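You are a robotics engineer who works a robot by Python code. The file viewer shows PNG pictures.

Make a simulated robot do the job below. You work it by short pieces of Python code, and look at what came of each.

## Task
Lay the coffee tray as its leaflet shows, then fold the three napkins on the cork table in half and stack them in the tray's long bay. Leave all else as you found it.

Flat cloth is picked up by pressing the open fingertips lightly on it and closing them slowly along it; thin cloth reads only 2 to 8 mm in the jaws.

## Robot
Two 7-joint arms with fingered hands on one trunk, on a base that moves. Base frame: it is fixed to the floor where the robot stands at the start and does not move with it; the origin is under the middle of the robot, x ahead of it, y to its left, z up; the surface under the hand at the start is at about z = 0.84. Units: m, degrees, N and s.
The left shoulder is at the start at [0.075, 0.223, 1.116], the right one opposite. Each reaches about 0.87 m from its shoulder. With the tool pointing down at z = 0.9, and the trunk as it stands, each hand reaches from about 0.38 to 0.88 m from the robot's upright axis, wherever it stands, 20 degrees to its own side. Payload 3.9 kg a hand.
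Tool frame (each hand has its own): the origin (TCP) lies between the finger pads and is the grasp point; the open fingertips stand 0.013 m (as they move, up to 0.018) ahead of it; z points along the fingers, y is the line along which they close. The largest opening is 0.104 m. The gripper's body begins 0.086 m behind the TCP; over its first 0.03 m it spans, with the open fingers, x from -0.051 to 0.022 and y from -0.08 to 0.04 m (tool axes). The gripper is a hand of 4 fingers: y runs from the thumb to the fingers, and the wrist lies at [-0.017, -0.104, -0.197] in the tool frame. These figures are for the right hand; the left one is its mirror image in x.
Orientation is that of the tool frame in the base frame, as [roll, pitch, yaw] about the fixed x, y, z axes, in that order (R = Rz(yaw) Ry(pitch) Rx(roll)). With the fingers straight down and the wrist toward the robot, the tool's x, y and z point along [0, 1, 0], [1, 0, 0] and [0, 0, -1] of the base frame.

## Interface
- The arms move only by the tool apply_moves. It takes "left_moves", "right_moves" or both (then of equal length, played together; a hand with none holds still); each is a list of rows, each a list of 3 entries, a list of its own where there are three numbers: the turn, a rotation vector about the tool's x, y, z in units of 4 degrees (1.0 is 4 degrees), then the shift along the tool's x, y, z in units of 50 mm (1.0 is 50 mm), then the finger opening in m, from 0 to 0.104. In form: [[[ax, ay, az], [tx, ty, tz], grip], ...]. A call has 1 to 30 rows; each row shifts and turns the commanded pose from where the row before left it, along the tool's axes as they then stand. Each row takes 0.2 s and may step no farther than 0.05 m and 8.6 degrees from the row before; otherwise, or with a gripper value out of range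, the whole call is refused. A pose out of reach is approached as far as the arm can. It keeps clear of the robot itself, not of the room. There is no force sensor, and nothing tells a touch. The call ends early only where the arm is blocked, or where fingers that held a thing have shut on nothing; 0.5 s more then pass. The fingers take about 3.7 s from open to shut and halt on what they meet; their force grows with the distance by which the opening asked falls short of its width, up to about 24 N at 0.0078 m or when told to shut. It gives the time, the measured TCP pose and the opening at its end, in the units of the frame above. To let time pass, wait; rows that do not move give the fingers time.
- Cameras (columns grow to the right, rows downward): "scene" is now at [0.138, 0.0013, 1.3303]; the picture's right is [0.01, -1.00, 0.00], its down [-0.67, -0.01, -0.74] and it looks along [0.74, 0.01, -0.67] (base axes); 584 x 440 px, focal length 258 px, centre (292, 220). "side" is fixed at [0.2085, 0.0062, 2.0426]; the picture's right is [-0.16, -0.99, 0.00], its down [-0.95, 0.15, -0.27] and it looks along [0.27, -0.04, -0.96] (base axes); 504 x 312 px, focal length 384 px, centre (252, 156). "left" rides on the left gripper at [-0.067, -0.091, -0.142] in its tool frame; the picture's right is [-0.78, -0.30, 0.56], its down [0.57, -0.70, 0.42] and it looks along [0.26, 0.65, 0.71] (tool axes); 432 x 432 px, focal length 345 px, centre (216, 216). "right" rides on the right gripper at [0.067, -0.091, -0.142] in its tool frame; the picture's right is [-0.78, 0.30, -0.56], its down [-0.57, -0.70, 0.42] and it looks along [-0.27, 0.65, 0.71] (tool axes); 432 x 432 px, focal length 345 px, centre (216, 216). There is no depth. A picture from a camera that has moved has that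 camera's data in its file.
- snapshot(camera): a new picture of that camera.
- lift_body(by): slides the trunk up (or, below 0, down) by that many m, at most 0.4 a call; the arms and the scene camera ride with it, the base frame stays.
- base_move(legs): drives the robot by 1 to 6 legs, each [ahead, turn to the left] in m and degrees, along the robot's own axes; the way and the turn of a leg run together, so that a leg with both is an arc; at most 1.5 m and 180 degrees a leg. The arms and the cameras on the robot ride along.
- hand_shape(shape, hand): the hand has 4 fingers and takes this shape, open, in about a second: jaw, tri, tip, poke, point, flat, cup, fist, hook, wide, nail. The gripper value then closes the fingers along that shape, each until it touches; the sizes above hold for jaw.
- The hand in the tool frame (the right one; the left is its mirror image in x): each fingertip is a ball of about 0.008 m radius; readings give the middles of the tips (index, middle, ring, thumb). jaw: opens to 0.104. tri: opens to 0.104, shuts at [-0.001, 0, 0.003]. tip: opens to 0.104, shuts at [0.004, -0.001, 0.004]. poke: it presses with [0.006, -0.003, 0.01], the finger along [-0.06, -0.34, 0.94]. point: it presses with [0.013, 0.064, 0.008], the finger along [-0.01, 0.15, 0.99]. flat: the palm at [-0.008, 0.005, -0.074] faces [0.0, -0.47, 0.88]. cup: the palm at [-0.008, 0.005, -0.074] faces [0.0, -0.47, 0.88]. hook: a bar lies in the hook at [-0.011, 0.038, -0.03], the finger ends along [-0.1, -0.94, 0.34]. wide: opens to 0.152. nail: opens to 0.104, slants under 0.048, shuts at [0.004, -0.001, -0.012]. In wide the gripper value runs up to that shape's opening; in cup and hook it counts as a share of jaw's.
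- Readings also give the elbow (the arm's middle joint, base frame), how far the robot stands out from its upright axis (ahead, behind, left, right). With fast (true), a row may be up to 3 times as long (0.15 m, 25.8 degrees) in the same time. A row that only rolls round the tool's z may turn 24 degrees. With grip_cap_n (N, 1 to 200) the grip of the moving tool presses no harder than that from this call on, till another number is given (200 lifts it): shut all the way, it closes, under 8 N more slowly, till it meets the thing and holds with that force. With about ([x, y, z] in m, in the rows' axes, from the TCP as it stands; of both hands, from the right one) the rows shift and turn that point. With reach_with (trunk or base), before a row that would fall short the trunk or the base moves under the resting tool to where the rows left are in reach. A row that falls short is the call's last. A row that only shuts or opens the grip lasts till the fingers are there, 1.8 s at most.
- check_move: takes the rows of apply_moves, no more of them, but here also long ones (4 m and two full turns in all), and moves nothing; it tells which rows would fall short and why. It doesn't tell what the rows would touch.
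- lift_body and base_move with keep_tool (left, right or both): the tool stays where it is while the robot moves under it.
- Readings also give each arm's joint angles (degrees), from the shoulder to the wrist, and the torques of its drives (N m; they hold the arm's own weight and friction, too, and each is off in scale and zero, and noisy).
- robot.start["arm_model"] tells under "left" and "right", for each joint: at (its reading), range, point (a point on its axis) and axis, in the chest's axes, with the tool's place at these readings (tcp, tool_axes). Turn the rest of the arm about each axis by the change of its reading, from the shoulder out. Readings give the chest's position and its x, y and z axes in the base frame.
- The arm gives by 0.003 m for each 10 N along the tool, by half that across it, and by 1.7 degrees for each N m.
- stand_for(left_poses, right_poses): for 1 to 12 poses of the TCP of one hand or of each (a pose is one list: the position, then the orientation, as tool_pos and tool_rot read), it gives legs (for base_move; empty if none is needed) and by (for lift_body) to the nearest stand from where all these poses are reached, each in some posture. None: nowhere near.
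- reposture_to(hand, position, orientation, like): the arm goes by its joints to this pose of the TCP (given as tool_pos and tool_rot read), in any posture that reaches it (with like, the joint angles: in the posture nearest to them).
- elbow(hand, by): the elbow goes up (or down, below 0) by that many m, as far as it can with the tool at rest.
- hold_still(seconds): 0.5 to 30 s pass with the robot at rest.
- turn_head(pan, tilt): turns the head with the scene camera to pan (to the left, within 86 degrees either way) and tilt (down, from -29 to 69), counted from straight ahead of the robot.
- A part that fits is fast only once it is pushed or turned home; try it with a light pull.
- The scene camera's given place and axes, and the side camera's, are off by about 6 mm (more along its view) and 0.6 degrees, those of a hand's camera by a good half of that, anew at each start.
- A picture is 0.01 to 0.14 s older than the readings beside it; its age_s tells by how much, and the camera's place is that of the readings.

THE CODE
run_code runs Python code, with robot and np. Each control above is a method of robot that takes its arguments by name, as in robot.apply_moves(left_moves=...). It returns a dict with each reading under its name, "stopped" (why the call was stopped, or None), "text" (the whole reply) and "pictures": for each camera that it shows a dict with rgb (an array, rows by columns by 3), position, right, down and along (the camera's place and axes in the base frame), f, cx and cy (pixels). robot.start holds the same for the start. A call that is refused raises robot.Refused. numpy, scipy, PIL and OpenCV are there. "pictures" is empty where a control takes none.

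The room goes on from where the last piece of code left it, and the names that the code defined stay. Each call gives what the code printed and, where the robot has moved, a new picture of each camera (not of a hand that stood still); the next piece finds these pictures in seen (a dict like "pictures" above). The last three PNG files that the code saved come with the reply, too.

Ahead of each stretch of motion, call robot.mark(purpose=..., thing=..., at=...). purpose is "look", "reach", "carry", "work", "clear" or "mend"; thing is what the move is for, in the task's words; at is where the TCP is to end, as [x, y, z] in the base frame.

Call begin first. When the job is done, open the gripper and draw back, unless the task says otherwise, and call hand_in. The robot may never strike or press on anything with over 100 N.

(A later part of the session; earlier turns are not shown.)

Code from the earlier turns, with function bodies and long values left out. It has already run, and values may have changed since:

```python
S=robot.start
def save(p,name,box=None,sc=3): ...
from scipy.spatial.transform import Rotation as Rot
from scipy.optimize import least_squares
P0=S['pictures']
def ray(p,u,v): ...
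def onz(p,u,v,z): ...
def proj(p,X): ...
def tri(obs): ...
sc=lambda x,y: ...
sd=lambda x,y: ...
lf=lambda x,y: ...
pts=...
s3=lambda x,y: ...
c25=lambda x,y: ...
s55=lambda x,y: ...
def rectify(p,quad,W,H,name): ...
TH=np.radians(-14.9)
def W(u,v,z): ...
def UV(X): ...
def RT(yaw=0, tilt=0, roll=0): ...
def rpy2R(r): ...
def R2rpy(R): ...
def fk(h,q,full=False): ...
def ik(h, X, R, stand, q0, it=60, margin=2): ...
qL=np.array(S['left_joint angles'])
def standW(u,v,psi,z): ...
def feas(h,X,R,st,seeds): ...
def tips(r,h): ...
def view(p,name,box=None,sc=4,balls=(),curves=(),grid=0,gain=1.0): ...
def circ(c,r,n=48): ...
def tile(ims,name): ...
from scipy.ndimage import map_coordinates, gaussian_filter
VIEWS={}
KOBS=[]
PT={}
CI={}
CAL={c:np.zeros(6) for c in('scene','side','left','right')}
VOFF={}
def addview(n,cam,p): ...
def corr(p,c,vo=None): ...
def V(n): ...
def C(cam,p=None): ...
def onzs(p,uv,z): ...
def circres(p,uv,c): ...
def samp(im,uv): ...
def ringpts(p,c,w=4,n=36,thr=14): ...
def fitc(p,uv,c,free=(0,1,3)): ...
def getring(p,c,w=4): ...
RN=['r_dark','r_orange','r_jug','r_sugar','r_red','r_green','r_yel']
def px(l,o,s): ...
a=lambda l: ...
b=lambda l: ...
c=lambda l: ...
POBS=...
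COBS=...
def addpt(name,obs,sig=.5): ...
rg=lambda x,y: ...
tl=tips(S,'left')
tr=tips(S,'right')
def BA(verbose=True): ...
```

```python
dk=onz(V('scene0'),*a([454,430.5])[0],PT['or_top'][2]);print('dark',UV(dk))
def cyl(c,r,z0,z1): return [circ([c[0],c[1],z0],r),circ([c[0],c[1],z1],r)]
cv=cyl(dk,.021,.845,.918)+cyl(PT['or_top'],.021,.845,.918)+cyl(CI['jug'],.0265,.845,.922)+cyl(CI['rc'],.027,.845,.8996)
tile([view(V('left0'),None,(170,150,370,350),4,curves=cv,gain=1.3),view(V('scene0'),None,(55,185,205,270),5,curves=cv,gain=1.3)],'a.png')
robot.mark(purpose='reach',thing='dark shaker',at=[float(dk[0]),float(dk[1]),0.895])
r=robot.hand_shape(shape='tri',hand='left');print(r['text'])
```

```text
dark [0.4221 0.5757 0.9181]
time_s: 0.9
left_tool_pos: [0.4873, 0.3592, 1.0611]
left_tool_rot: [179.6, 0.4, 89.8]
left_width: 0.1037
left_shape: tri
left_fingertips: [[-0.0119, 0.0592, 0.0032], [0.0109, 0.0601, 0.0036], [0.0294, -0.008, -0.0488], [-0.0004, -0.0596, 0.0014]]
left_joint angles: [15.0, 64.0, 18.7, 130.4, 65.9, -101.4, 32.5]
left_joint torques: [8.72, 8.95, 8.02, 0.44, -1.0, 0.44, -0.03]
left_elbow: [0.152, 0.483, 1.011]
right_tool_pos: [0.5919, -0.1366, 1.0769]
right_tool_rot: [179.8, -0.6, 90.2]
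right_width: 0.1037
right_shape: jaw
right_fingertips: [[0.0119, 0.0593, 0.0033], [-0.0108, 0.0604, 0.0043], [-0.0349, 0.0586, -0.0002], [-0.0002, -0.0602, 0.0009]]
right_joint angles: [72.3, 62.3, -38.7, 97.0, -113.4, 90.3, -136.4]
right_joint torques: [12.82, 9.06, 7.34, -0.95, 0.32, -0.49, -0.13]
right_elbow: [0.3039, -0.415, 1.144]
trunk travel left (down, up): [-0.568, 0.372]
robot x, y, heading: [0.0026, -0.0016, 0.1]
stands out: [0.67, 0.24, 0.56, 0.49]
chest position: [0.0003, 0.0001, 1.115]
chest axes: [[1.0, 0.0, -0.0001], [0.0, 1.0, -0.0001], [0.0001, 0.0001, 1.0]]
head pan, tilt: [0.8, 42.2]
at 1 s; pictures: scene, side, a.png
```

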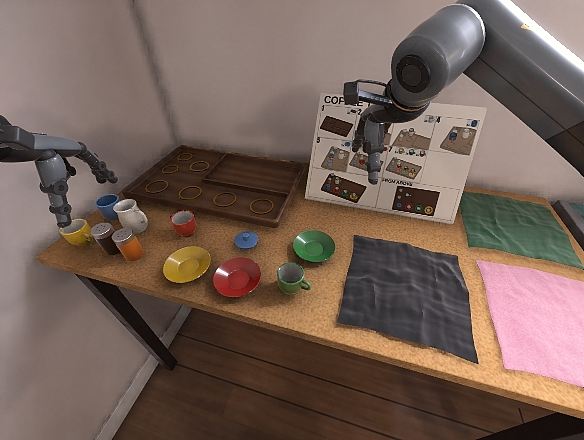

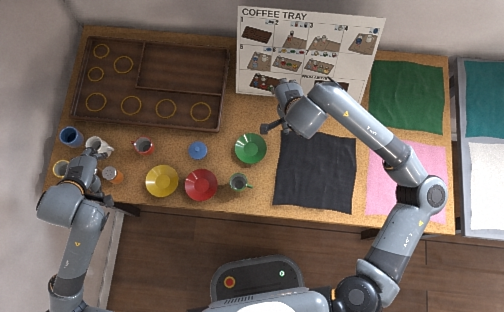

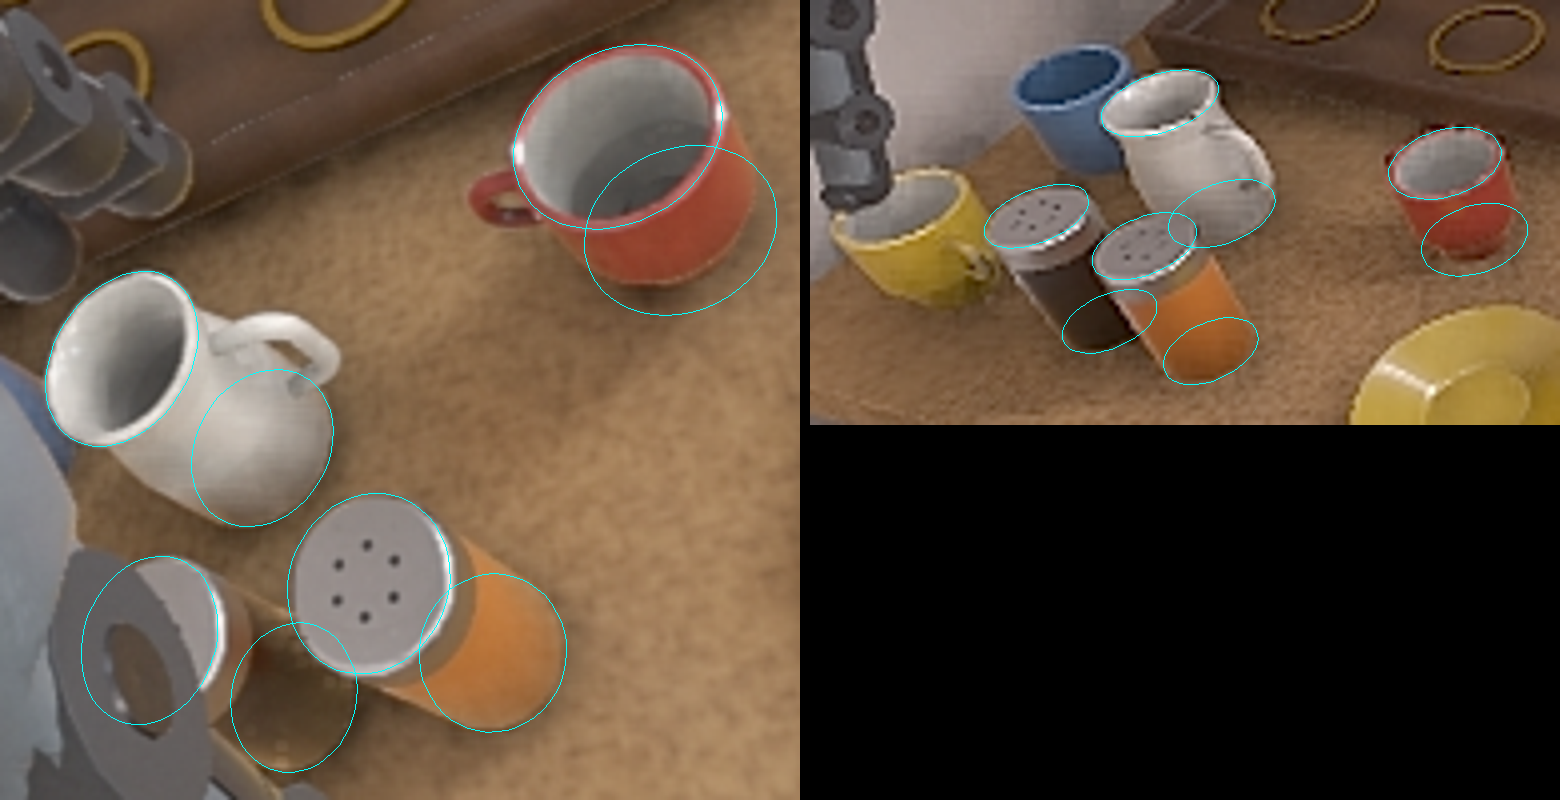

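```python
from scipy.spatial.transform import Slerp
LAST=r
CMD={h:[np.array(r[h+'_tool_pos']),rpy2R(r[h+'_tool_rot']),0.104] for h in('left','right')}
def sync(r,hs=('left','right')):
    global LAST;LAST=r
    for h in hs: CMD[h][0]=np.array(r[h+'_tool_pos']);CMD[h][1]=rpy2R(r[h+'_tool_rot'])
def wp(p,R=None,g=None,v=.04,b=.04): return dict(p=np.array(p,float),R=R,g=g,v=v,b=b)
def dense(h,wps):
    P=[CMD[h][0]];Rs=[CMD[h][1]];G=[CMD[h][2]]
    for w in wps:
        P.append(w['p']);Rs.append(Rs[-1] if w['R'] is None else w['R']);G.append(G[-1] if w['g'] is None else w['g'])
    return np.array(P),Rs,np.array(G)
def plan(ways,wmax=7.5,acc=.016):
    # ways: {hand:[wp..]} same count; returns {hand:[(p,R,g)..]} on a smooth common clock
    hs=list(ways);n=len(ways[hs[0]]);D={h:dense(h,ways[h]) for h in hs}
    L=np.array([max(max(np.linalg.norm(D[h][0][i+1]-D[h][0][i]),np.degrees(Rot.from_matrix(D[h][1][i].T@D[h][1][i+1]).magnitude())/wmax*.02) for h in hs) for i in range(n)])+1e-6
    K=np.r_[0,np.cumsum(L)];s=np.linspace(0,K[-1],600)
    Wt=np.stack([np.interp(s,K,np.eye(n+1)[j]) for j in range(n+1)],1)
    for i in range(1,n):
        bb=min(ways[hs[0]][i-1]['b'],L[i-1]*(.5 if i>1 else .9),L[i]*(.5 if i<n-1 else .9))
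        if bb<=0: continue
        m=np.abs(s-K[i])<bb;t=((s[m]-K[i]+bb)/(2*bb))[:,None];E=np.eye(n+1)
        A=E[i]+(E[i-1]-E[i])*bb/L[i-1];Bq=E[i]+(E[i+1]-E[i])*bb/L[i]
        Wt[m]=(1-t)**2*A+2*t*(1-t)*E[i]+t*t*Bq
    seg=np.clip(np.searchsorted(K,s,side='right')-1,0,n-1);vl=np.array([ways[hs[0]][i]['v'] for i in seg])
    ds=s[1]-s[0];out={};rate=np.zeros(599)
    for h in hs:
        P=Wt@D[h][0];Q=Rot.from_matrix(np.array(D[h][1])).as_quat()
        for i in range(1,n+1):
            if Q[i]@Q[i-1]<0:Q[i]*=-1
        Rr=Rot.from_quat(Wt@Q);G=Wt@D[h][2];out[h]=(P,Rr,G)
        rate=np.maximum(rate,np.degrees((Rr[:-1].inv()*Rr[1:]).magnitude())/ds)
    v=np.minimum(vl[:-1],wmax/np.maximum(rate,1e-6))
    v[0]=min(v[0],acc*.6);v[-1]=min(v[-1],acc*.3)
    for i in range(1,599): v[i]=min(v[i],np.sqrt(v[i-1]**2+2*acc*ds))
    for i in range(597,-1,-1): v[i]=min(v[i],np.sqrt(v[i+1]**2+2*acc*.7*ds))
    t=np.r_[0,np.cumsum(ds/v)];N=max(1,int(np.ceil(t[-1])));tt=np.linspace(0,t[-1],N+1)[1:]
    res={}
    for h in hs:
        P,Rr,G=out[h];sl=Slerp(t,Rr)(np.minimum(tt,t[-1])).as_matrix()
        res[h]=[(np.array([np.interp(x,t,P[:,j]) for j in range(3)]),sl[i],float(np.interp(x,t,G))) for i,x in enumerate(tt)]
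    return res
def torows(p,R,poses):
    rows=[]
    for q,Rq,g in poses:
        rows.append([(np.degrees(Rot.from_matrix(R.T@Rq).as_rotvec())/4).tolist(),(R.T@(q-p)/.05).tolist(),float(g)]);p,R=q,Rq
    return rows
def yawof(R): return np.degrees(np.arctan2(R[1,1],R[0,1])-TH)
def status(r,hs):
    for h in hs:
        p=np.array(r[h+'_tool_pos']);R=rpy2R(r[h+'_tool_rot'])
        print(h,'uv',UV(p),'err mm',np.round(1000*UV(p-CMD[h][0]),1),'yaw %.1f'%yawof(R),'rot err %.1f'%np.degrees(Rot.from_matrix(R.T@CMD[h][1]).magnitude()),'w',r[h+'_width'],'elbow',UV(r[h+'_elbow']),'q',r[h+'_joint angles'])
    print('stopped',r['stopped'],'t',r['time_s'],'chest',UV(r['chest position']))
def play(pl,**kw):
    global LAST
    hs=list(pl);N=len(pl[hs[0]])
    for i in range(0,N,30):
        args={h+'_moves':torows(CMD[h][0],CMD[h][1],pl[h][i:i+30]) for h in hs}
        r=robot.apply_moves(**args,**kw);LAST=r
        for h in hs: CMD[h]=list(pl[h][min(i+30,N)-1])
        bad=r['stopped'] or any(np.linalg.norm(np.array(r[h+'_tool_pos'])-CMD[h][0])>.012 for h in hs)
        if bad:
            print(r['text']);status(r,hs);sync(r,hs);raise RuntimeError('move fell short')
    status(r,hs);return r
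def chk(pl):
    hs=list(pl);N=len(pl[hs[0]]);idx=list(range(N)) if N<=30 else sorted(set(np.linspace(0,N-1,30).round().astype(int)))
    t=robot.check_move(**{h+'_moves':torows(CMD[h][0],CMD[h][1],[pl[h][i] for i in idx]) for h in hs})['text']
    ok='every row is in reach' in t and 'short' not in t
    if not ok: print(t)
    return ok
def go(h,wps,check=True,**kw):
    pl=plan({h:wps})
    if check and not chk(pl): raise RuntimeError('not in reach')
    return play(pl,**kw)
def grip(h,g,n=1,**kw):
    hs=[h] if isinstance(h,str) else h
    return play({k:[(CMD[k][0],CMD[k][1],g)]*n for k in hs},**kw)
def mark(purpose,thing,at): robot.mark(purpose=purpose,thing=thing,at=[round(float(x),4) for x in at])
def up(p,z): return np.array([p[0],p[1],z])
dk=W(.4215,.5745,.918)
mark('reach','dark shaker',up(dk,.899))
r=go('left',[wp(up(dk,.985),RT(8),.06),wp(up(dk,.945),RT(8),.054,v=.02)])
print(r['left_fingertips'],list(r['pictures']))
```

```text
left uv [0.4213 0.5744 0.9443] err mm [-0.2 -0.1 -0.7] yaw 7.9 rot err 0.2 w 0.0525 elbow [0.0148 0.4924 0.9812] q [10.4, 59.1, 11.7, 109.4, 60.4, -82.8, 7.6]
stopped None t 3.0 chest [0.0002 0.0001 1.115 ]
[[-0.0105, 0.0336, 0.0045], [0.0111, 0.0331, 0.004], [0.0297, -0.0069, -0.0552], [-0.0002, -0.0335, 0.0032]] []
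at 3 s; pictures: scene, left, side
```

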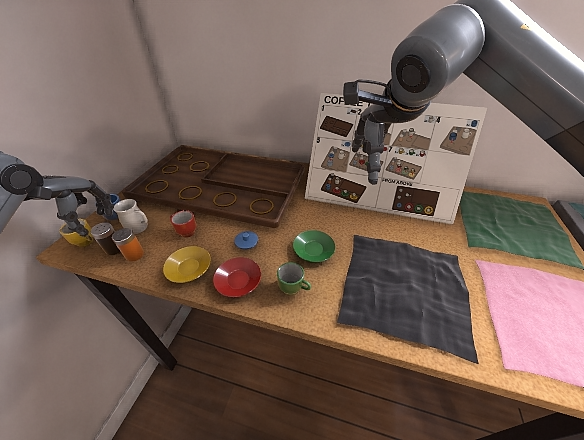

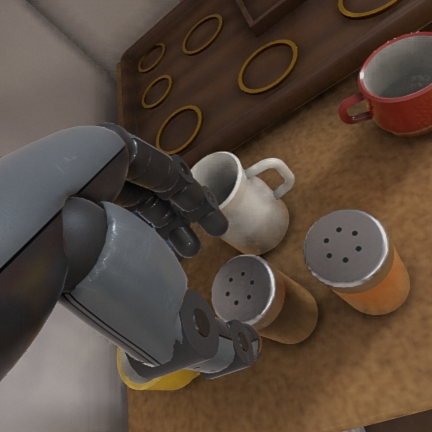

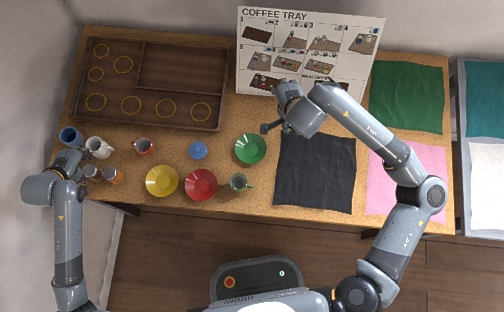

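```python
addview('left1','left',seen['left']);addview('scene1','scene',seen['scene']);L1=LAST
cv=cyl(dk,.021,.845,.918)+cyl(PT['or_top'],.021,.845,.918)+cyl(CI['jug'],.0265,.845,.922)+[circ(CI['rc'][:3],CI['rc'][3])]+[circ(CI[k][:3],CI[k][3]) for k in RN]
B=[(t,.008) for t in tips(LAST,'left')]
view(V('left1'),'a.png',(120,0,432,400),3.5,B,cv,grid=20,gain=1.3)
view(V('scene1'),'b.png',(0,150,160,270),8,B,gain=1.3)
```

```text
at 3 s; pictures: a.png, b.png
```

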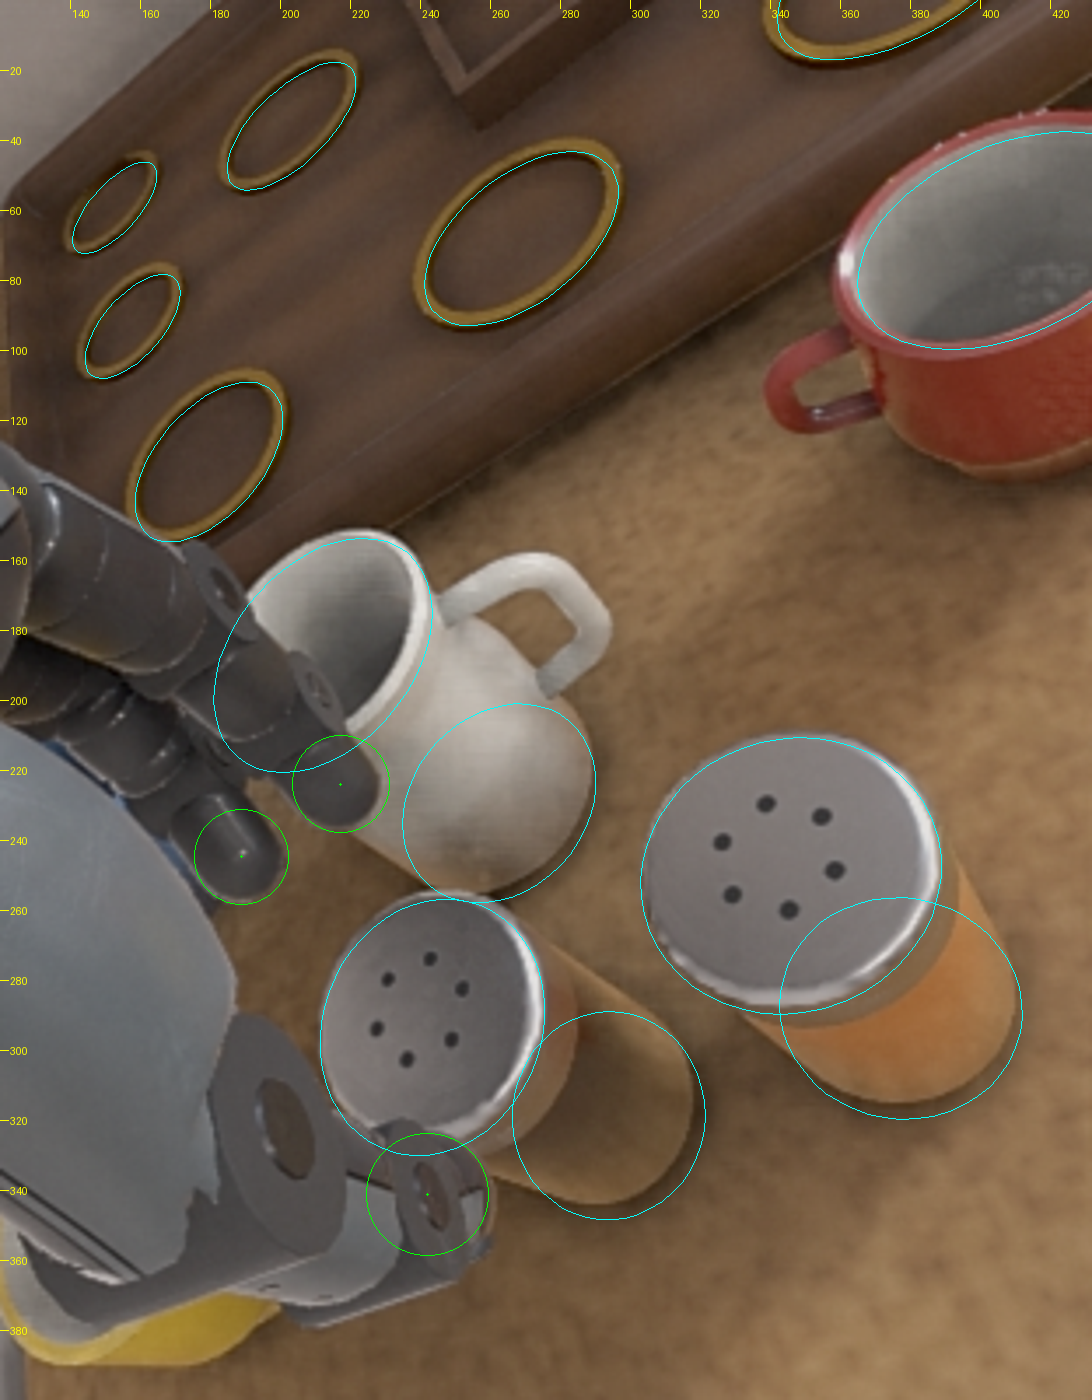

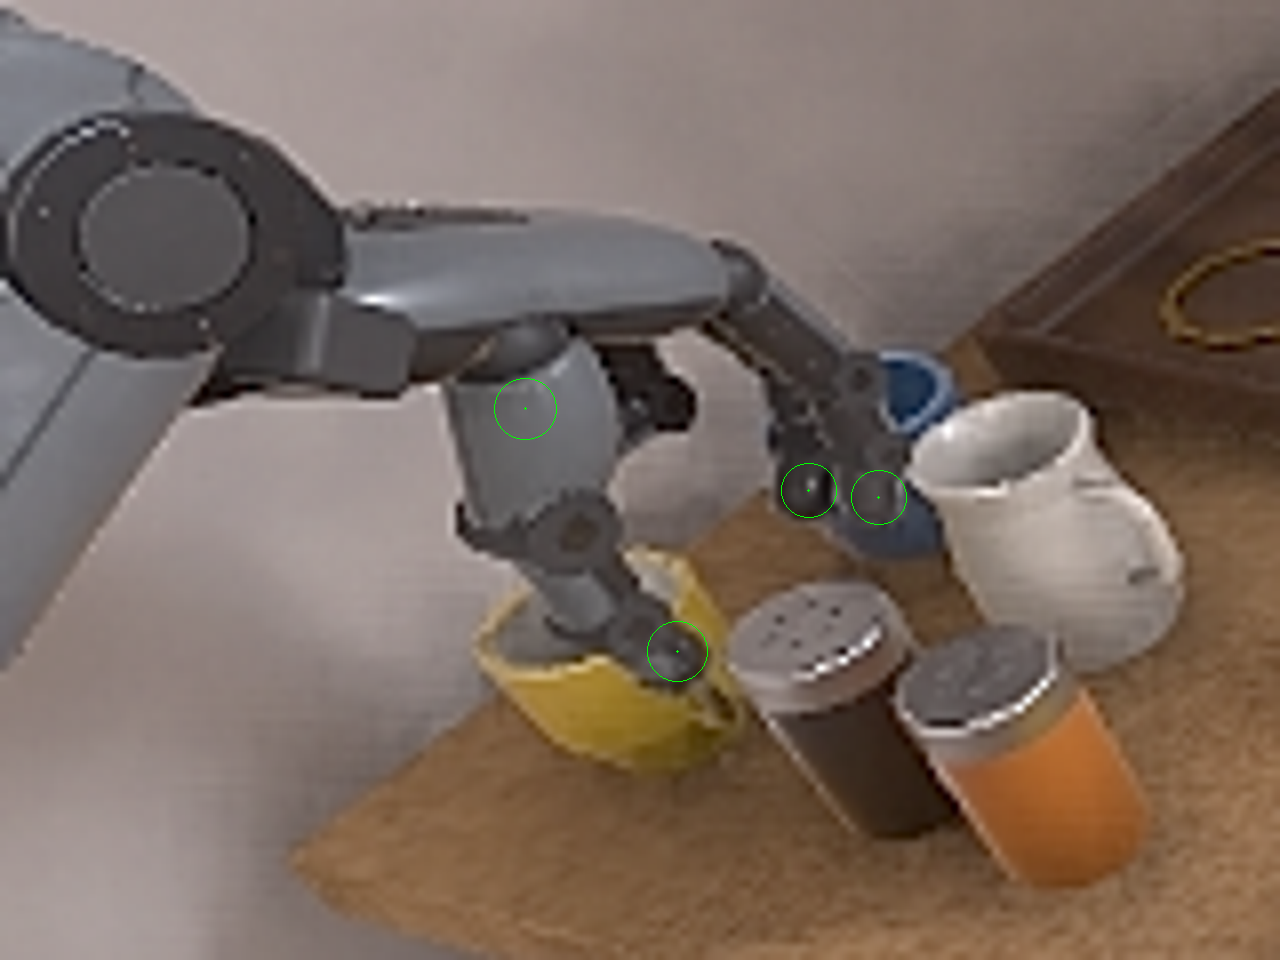

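```python
def addrings(vn,names=RN,w=5):
    for k in names:
        g=getring(V(vn),CI[k],w)
        if g and g[2]<.45 and abs(g[1][3]-CI[k][3])<.002:
            COBS.append((vn,k,g[0],.3));print(vn,k,len(g[0]),np.round(1000*UV(g[1][:3]-CI[k][:3])[:2],1),round(g[2],2))
addrings('left1')
d=lambda l:px(l,(120,0),3.5)
PT['dk_top']=dk.copy()
POBS+=[('left1','or_top',d([777.5,855.8])[0],.4),('left1','dk_top',d([419.2,1009])[0],.4),('scene0','dk_top',a([454,430.5])[0],.3),('left1','bay_corner',d([464,86])[0],1.)]
COBS+=[('left1','rc',d([(853,280),(870,225),(920,170),(990,135),(1060,124),(865,322),(905,343),(960,345),(1030,325)]),.8),('left1','jug',d([(248,597),(290,553),(350,529),(400,540),(430,585),(425,650),(395,700),(355,738)]),.8)]
tl=tips(L1,'left')
KOBS+=[('left1','left1',tl[1],d([241,856])[0],.8),('left1','left1',tl[0],d([336,783])[0],1.)]
BA()
dk=PT['dk_top']
r=go('left',[wp(up(dk,.901),RT(8),.054,v=.02)])
r=grip('left',0.0,1,grip_cap_n=10);print(r['left_fingertips'])
```

```text
left1 r_dark 29 [6.3 0.9] 0.31
left1 r_orange 36 [5.2 1. ] 0.23
left1 r_jug 36 [6.2 0.3] 0.18
left1 r_sugar 32 [4.1 0.5] 0.2
left1 r_red 36 [4.  0.1] 0.09
left1 r_green 11 [ 4.  -0.8] 0.04
rms 0.3493926943159783
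scene [-0.2273  0.0384 -0.0932] [-0.0004 -0.0018 -0.0023]
side [-0.023  -0.0488  0.1497] [ 0.0008 -0.0006  0.0048]
left [-0.748   0.0139 -0.0457] [ 0.0012  0.0006 -0.0008]
right [-0.1744  0.2691 -0.1858] [ 0.0013 -0.0013  0.0017]
  scene0 [-0.002   0.0044  0.0016] [0. 0. 0.]
  left0 [0.0033 0.0078 0.1413] [ 0.0006  0.0009 -0.0007]
  right0 [-0.2361  0.0671 -0.1023] [-0.0003 -0.0008  0.0001]
  left1 [ 0.0774  0.175  -0.0087] [-0.0007  0.      0.0004]
  scene1 [ 0.  0. -0.] [ 0.  0. -0.]
or_top [0.4198 0.5131 0.9189]
grcup_top [0.4355 0.1247 0.8994]
lid_knob [0.5323 0.2683 0.875 ]
ysaucer_c [0.4197 0.3636 0.8548]
rsaucer_c [0.422  0.2422 0.8486]
gsaucer_c [0.5538 0.0993 0.8518]
bay_corner [0.7251 0.4994 0.8732]
T_fl [0.3478 0.7338 0.8493]
T_br [ 0.956  -0.5463  0.8493]
blk_bl [0.635  0.0081 0.8436]
blk_br [ 0.6241 -0.2366  0.8521]
blk_fl [0.383  0.0155 0.8477]
blk_fr [ 0.3773 -0.2304  0.8484]
pink_fl [ 0.3797 -0.2722  0.8488]
gr_br [ 0.9161 -0.5307  0.8423]
leaf_tl [0.8959 0.1683 1.1079]
leaf_tr [ 0.8951 -0.2467  1.1095]
leaf_bl [0.7494 0.17   0.8481]
leaf_br [ 0.7564 -0.2525  0.8441]
dk_top [0.4222 0.5748 0.9186]
r_dark [0.8522 0.6479 0.8624] 0.0242
r_orange [0.7636 0.6484 0.8625] 0.0244
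r_jug [0.8079 0.5622 0.8626] 0.0303
r_sugar [0.6635 0.6271 0.8626] 0.0314
r_red [0.6631 0.5083 0.8625] 0.0315
r_green [0.6628 0.3923 0.8623] 0.0315
r_yel [0.6628 0.2762 0.8624] 0.0313
rc [0.5227 0.433  0.8992] 0.0243
jug [0.502  0.5747 0.9228] 0.0265
sug [0.5315 0.6737 0.8952] 0.0272
yc [0.4218 0.6668 0.8994] 0.0261
left uv [0.4215 0.5747 0.9003] err mm [-0.7 -0.1 -0.7] yaw 8.0 rot err 0.2 w 0.0538 elbow [0.0042 0.4823 0.964 ] q [6.9, 56.4, 9.7, 108.9, 57.2, -78.0, 6.2]
stopped None t 4.0 chest [0.0002 0.0001 1.115 ]
left uv [0.4218 0.575  0.9009] err mm [-0.4  0.2 -0.1] yaw 8.0 rot err 0.1 w 0.0351 elbow [0.0052 0.4826 0.965 ] q [7.0, 56.4, 9.7, 108.9, 57.2, -78.0, 6.2]
stopped None t 5.7 chest [0.0001 0.     1.115 ]
[[-0.0088, 0.0251, 0.0042], [0.0113, 0.0237, 0.0045], [0.0298, -0.0074, -0.0588], [0.0004, -0.027, 0.0026]]
at 6 s; pictures: scene, left, side
```

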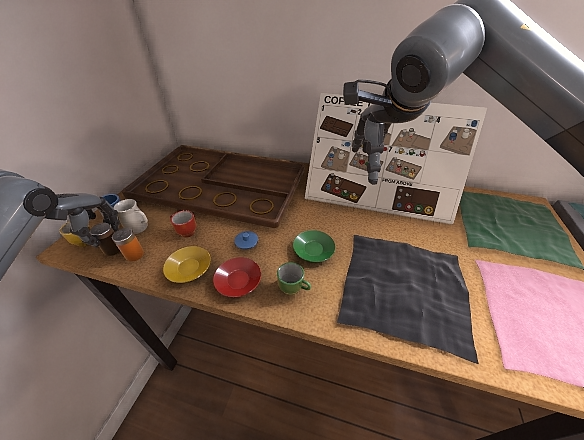

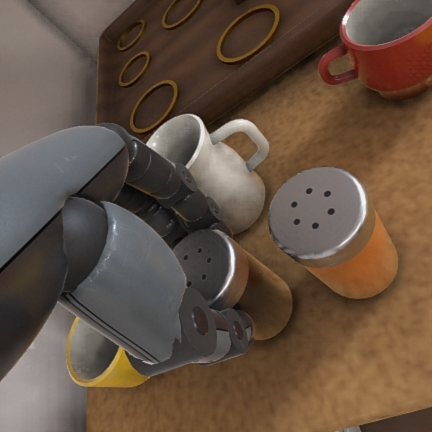

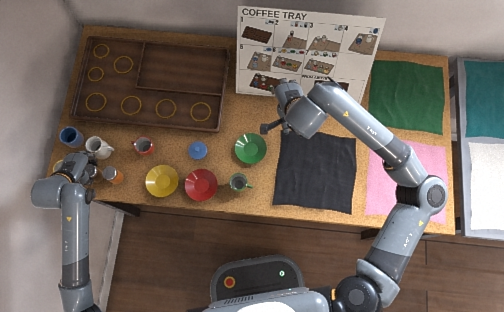

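```python
addview('left2','left',seen['left']);L2=LAST
seedsL=[np.array(LAST['left_joint angles']),qL,np.array([60,50,-20,80,65,-70,40.])]
tests={'or':(.42,.513,.90),'rdk':(.852,.648,.915),'rdkH':(.852,.648,.97),'ror':(.763,.648,.92),'jug':(.502,.575,.9),'rjug':(.808,.562,.92),'sug':(.531,.674,.88),'rsug':(.663,.627,.89),'lid':(.532,.268,.87),'ys':(.42,.364,.86),'rs':(.422,.242,.86),'gs':(.554,.1,.86),'gc':(.435,.125,.89),'ry':(.66,.278,.88),'yc':(.42,.667,.89),'rc':(.523,.433,.89),'rr':(.663,.508,.9)}
yaws=[-120,-90,-60,-30,-15,0,15,30,60,90,120]
for st in [(0.16,0.02,-5,1.25),(0.16,0.02,-10,1.28),(0.16,0.04,-3,1.28)]:
    print(st)
    for k,v in tests.items():
        print('  ',k,[y for y in yaws if feas('left',W(*v),RT(y),standW(*st),seedsL)[0] is not None])
```

```text
(0.16, 0.02, -5, 1.25)
   or [-120, -90, -60, -30, -15, 0, 15, 30, 90, 120]
   rdk [30, 60]
   rdkH [15, 30, 60]
   ror [-15, 0, 15, 30, 60, 90, 120]
   jug [-120, -90, -60, -30, -15, 0, 15, 30, 60, 90, 120]
   rjug [-30, -15, 0, 15, 30, 60, 90, 120]
   sug [-90, -60, -30, -15, 0, 15, 30, 60, 90, 120]
   rsug [-60, -30, -15, 0, 15, 30, 60, 90, 120]
   lid [-120, -90, -60, -30, -15, 15, 30, 60, 90]
   ys [-120, -90, -60, 90, 120]
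   rs [-120, -90, -30, 60, 90]
   gs [-120, -90, -60, -30, -15, 0, 15, 30, 60]
   gc [15, 30, 60, 90]
   ry [-120, -90, -60, -30, -15, 0, 15, 30, 60, 90]
   yc [-120, -90, -60, -30, -15, 0, 15, 30, 60, 90, 120]
   rc [-120, -90, -60, -30, -15, 0, 15, 30, 60, 90, 120]
   rr [-120, -90, -60, -30, -15, 0, 15, 30, 60, 90, 120]
(0.16, 0.02, -10, 1.28)
   or [-120, -90, -60, -30, -15, 0, 15, 30, 60, 90, 120]
   rdk [30, 60]
   rdkH [15, 30, 60]
   ror [-15, 0, 15, 30, 60, 90, 120]
   jug [-120, -90, -60, -30, -15, 0, 15, 30, 60, 90, 120]
   rjug [-30, -15, 0, 15, 30, 60, 90, 120]
   sug [-60, -30, -15, 0, 15, 30, 60, 90, 120]
   rsug [-60, -30, -15, 0, 15, 30, 60, 90, 120]
   lid [-120, -90, -60, -30, -15, 0, 15, 30, 60, 90]
   ys [-120, -90, -60, 60, 90, 120]
   rs [-120, -30, -15, 30, 60, 90]
   gs [-120, -90, -60, -30, -15, 0, 15, 30, 60]
   gc [15, 30, 60, 90]
   ry [-120, -90, -60, -30, -15, 0, 15, 30, 60, 90, 120]
   yc [-120, -90, -60, -30, -15, 0, 15, 30, 60, 90, 120]
   rc [-120, -90, -60, -30, -15, 0, 15, 30, 60, 90, 120]
   rr [-120, -90, -60, -30, -15, 0, 15, 30, 60, 90, 120]
(0.16, 0.04, -3, 1.28)
   or [-120, -90, -60, -30, -15, 0, 15, 30, 60, 90, 120]
   rdk [30, 60]
   rdkH [15, 30, 60]
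   ror [-15, 0, 15, 30, 60, 90, 120]
   jug [-120, -90, -60, -30, -15, 0, 15, 30, 60, 90, 120]
   rjug [-30, -15, 0, 15, 30, 60, 90]
   sug [-120, -90, -60, -30, -15, 0, 15, 30, 60, 90, 120]
   rsug [-60, -30, -15, 0, 15, 30, 60, 90, 120]
   lid [-120, -90, -60, -30, -15, 0, 15, 30, 60, 90]
   ys [-120, -90, -60, 30, 60, 90, 120]
   rs [-120, -90, -30, 15, 30, 60, 90]
   gs [-120, -90, -60, -30, -15, 0, 15, 30, 60]
   gc [-120, -90, 0, 15, 30, 60, 90]
   ry [-120, -90, -60, -30, -15, 0, 15, 30, 60, 90]
   yc [-120, -90, -60, -30, -15, 0, 15, 30, 60, 90, 120]
   rc [-120, -90, -60, -30, -15, 0, 15, 30, 60, 90, 120]
   rr [-120, -90, -60, -30, -15, 0, 15, 30, 60, 90, 120]
at 6 s; pictures: none, as the robot has not moved
```

```python
mark('carry','dark shaker',up(CI['r_dark'],.915))
r=robot.lift_body(by=0.145);sync(r);status(r,['left'])
r=robot.base_move(legs=[[0.168,-22]]);sync(r);print(r['text']);status(r,['left','right'])
```

```text
left uv [0.4225 0.5752 1.0452] err mm [0. 0. 0.] yaw 8.0 rot err 0.0 w 0.0344 elbow [0.0052 0.4826 1.109 ] q [7.0, 56.2, 9.7, 108.8, 57.0, -78.1, 6.1]
stopped None t 8.1 chest [0.0009 0.0004 1.2605]
time_s: 10.3
left_tool_pos: [0.8485, 0.17, 1.0457]
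left_tool_rot: [-179.8, 0.0, 60.7]
left_width: 0.0342
left_shape: tri
left_fingertips: [[-0.009, 0.0252, 0.0043], [0.0113, 0.0237, 0.0045], [0.0301, -0.0052, -0.0628], [-0.0003, -0.0275, 0.0032]]
left_joint angles: [7.1, 56.2, 9.6, 108.8, 57.1, -78.1, 6.1]
left_joint torques: [9.93, 11.17, 9.29, 3.73, -0.92, 0.67, 0.0]
left_elbow: [0.4603, 0.3481, 1.1091]
right_tool_pos: [0.6599, -0.3834, 1.2217]
right_tool_rot: [179.9, -0.5, 67.8]
right_width: 0.1037
right_shape: jaw
right_fingertips: [[0.0119, 0.0593, 0.0033], [-0.0108, 0.0604, 0.0043], [-0.035, 0.0603, 0.0007], [-0.0002, -0.0602, 0.0009]]
right_joint angles: [72.3, 62.3, -38.7, 97.0, -113.4, 90.2, -136.4]
right_joint torques: [12.56, 8.85, 7.32, -0.78, 0.21, -0.53, -0.1]
right_elbow: [0.2871, -0.532, 1.2891]
trunk travel left (down, up): [-0.713, 0.227]
robot x, y, heading: [0.1694, -0.0314, -22.5]
stands out: [0.67, 0.24, 0.54, 0.49]
chest position: [0.1645, -0.0321, 1.2607]
chest axes: [[0.9249, -0.3803, -0.0002], [0.3803, 0.9249, -0.0002], [0.0002, 0.0001, 1.0]]
head pan, tilt: [0.8, 42.2]
left uv [0.7763 0.3825 1.0457] err mm [0. 0. 0.] yaw -14.4 rot err 0.0 w 0.0342 elbow [0.3553 0.4548 1.1091] q [7.1, 56.2, 9.6, 108.8, 57.1, -78.1, 6.1]
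right uv [ 0.7363 -0.2008  1.2217] err mm [0. 0. 0.] yaw -7.3 rot err 0.0 w 0.1037 elbow [ 0.4142 -0.4403  1.2891] q [72.3, 62.3, -38.7, 97.0, -113.4, 90.2, -136.4]
stopped None t 10.3 chest [0.1672 0.0113 1.2607]
at 10 s; pictures: scene, right, left, side
```

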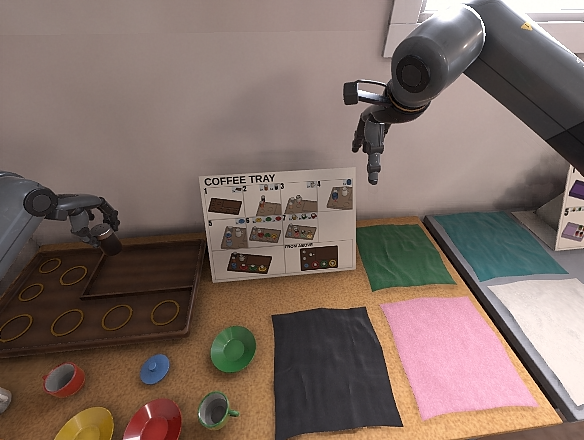

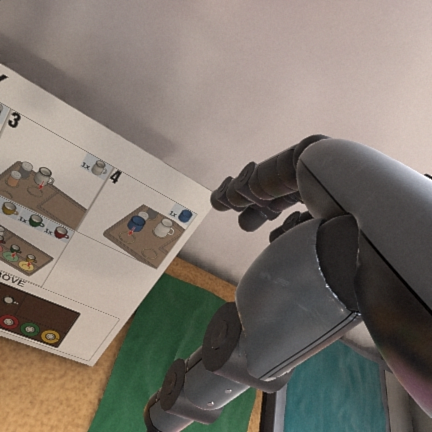

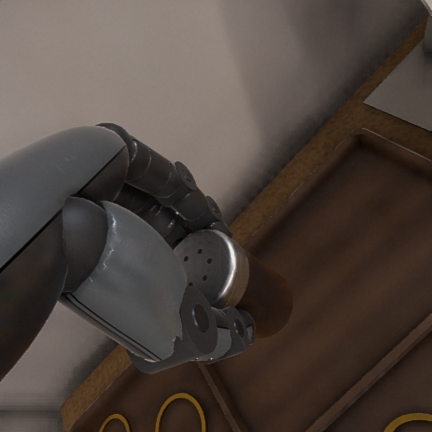

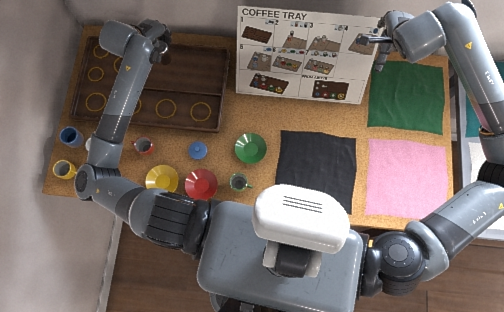

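```python
addview('scene3','scene',seen['scene']);addview('left3','left',seen['left']);addview('right3','right',seen['right']);addview('side3','side',seen['side']);L3=LAST
addrings('scene3',w=3.5);addrings('left3')
cv=[circ(CI[k][:3],CI[k][3]) for k in CI]
B=[(t,.008) for t in tips(LAST,'left')]+[(PT[k],.002) for k in PT]
view(V('scene3'),'a.png',(0,160,300,440),4.5,B,cv,gain=1.3)
view(V('scene3'),'b.png',(260,160,584,440),4.5,B,cv,gain=1.3)
view(V('right3'),'c.png',(0,130,260,432),4.5,B,gain=1.3)
```

```text
scene3 r_dark 27 [3.6 2.9] 0.14
scene3 r_orange 34 [2.6 2. ] 0.13
scene3 r_jug 36 [3.1 1.7] 0.13
scene3 r_sugar 28 [1.9 1.4] 0.13
scene3 r_red 36 [2.4 1. ] 0.1
scene3 r_green 36 [2.3 0.6] 0.12
scene3 r_yel 36 [2.3 0.5] 0.12
left3 r_jug 19 [4.5 0. ] 0.05
at 10 s; pictures: a.png, b.png, c.png
```

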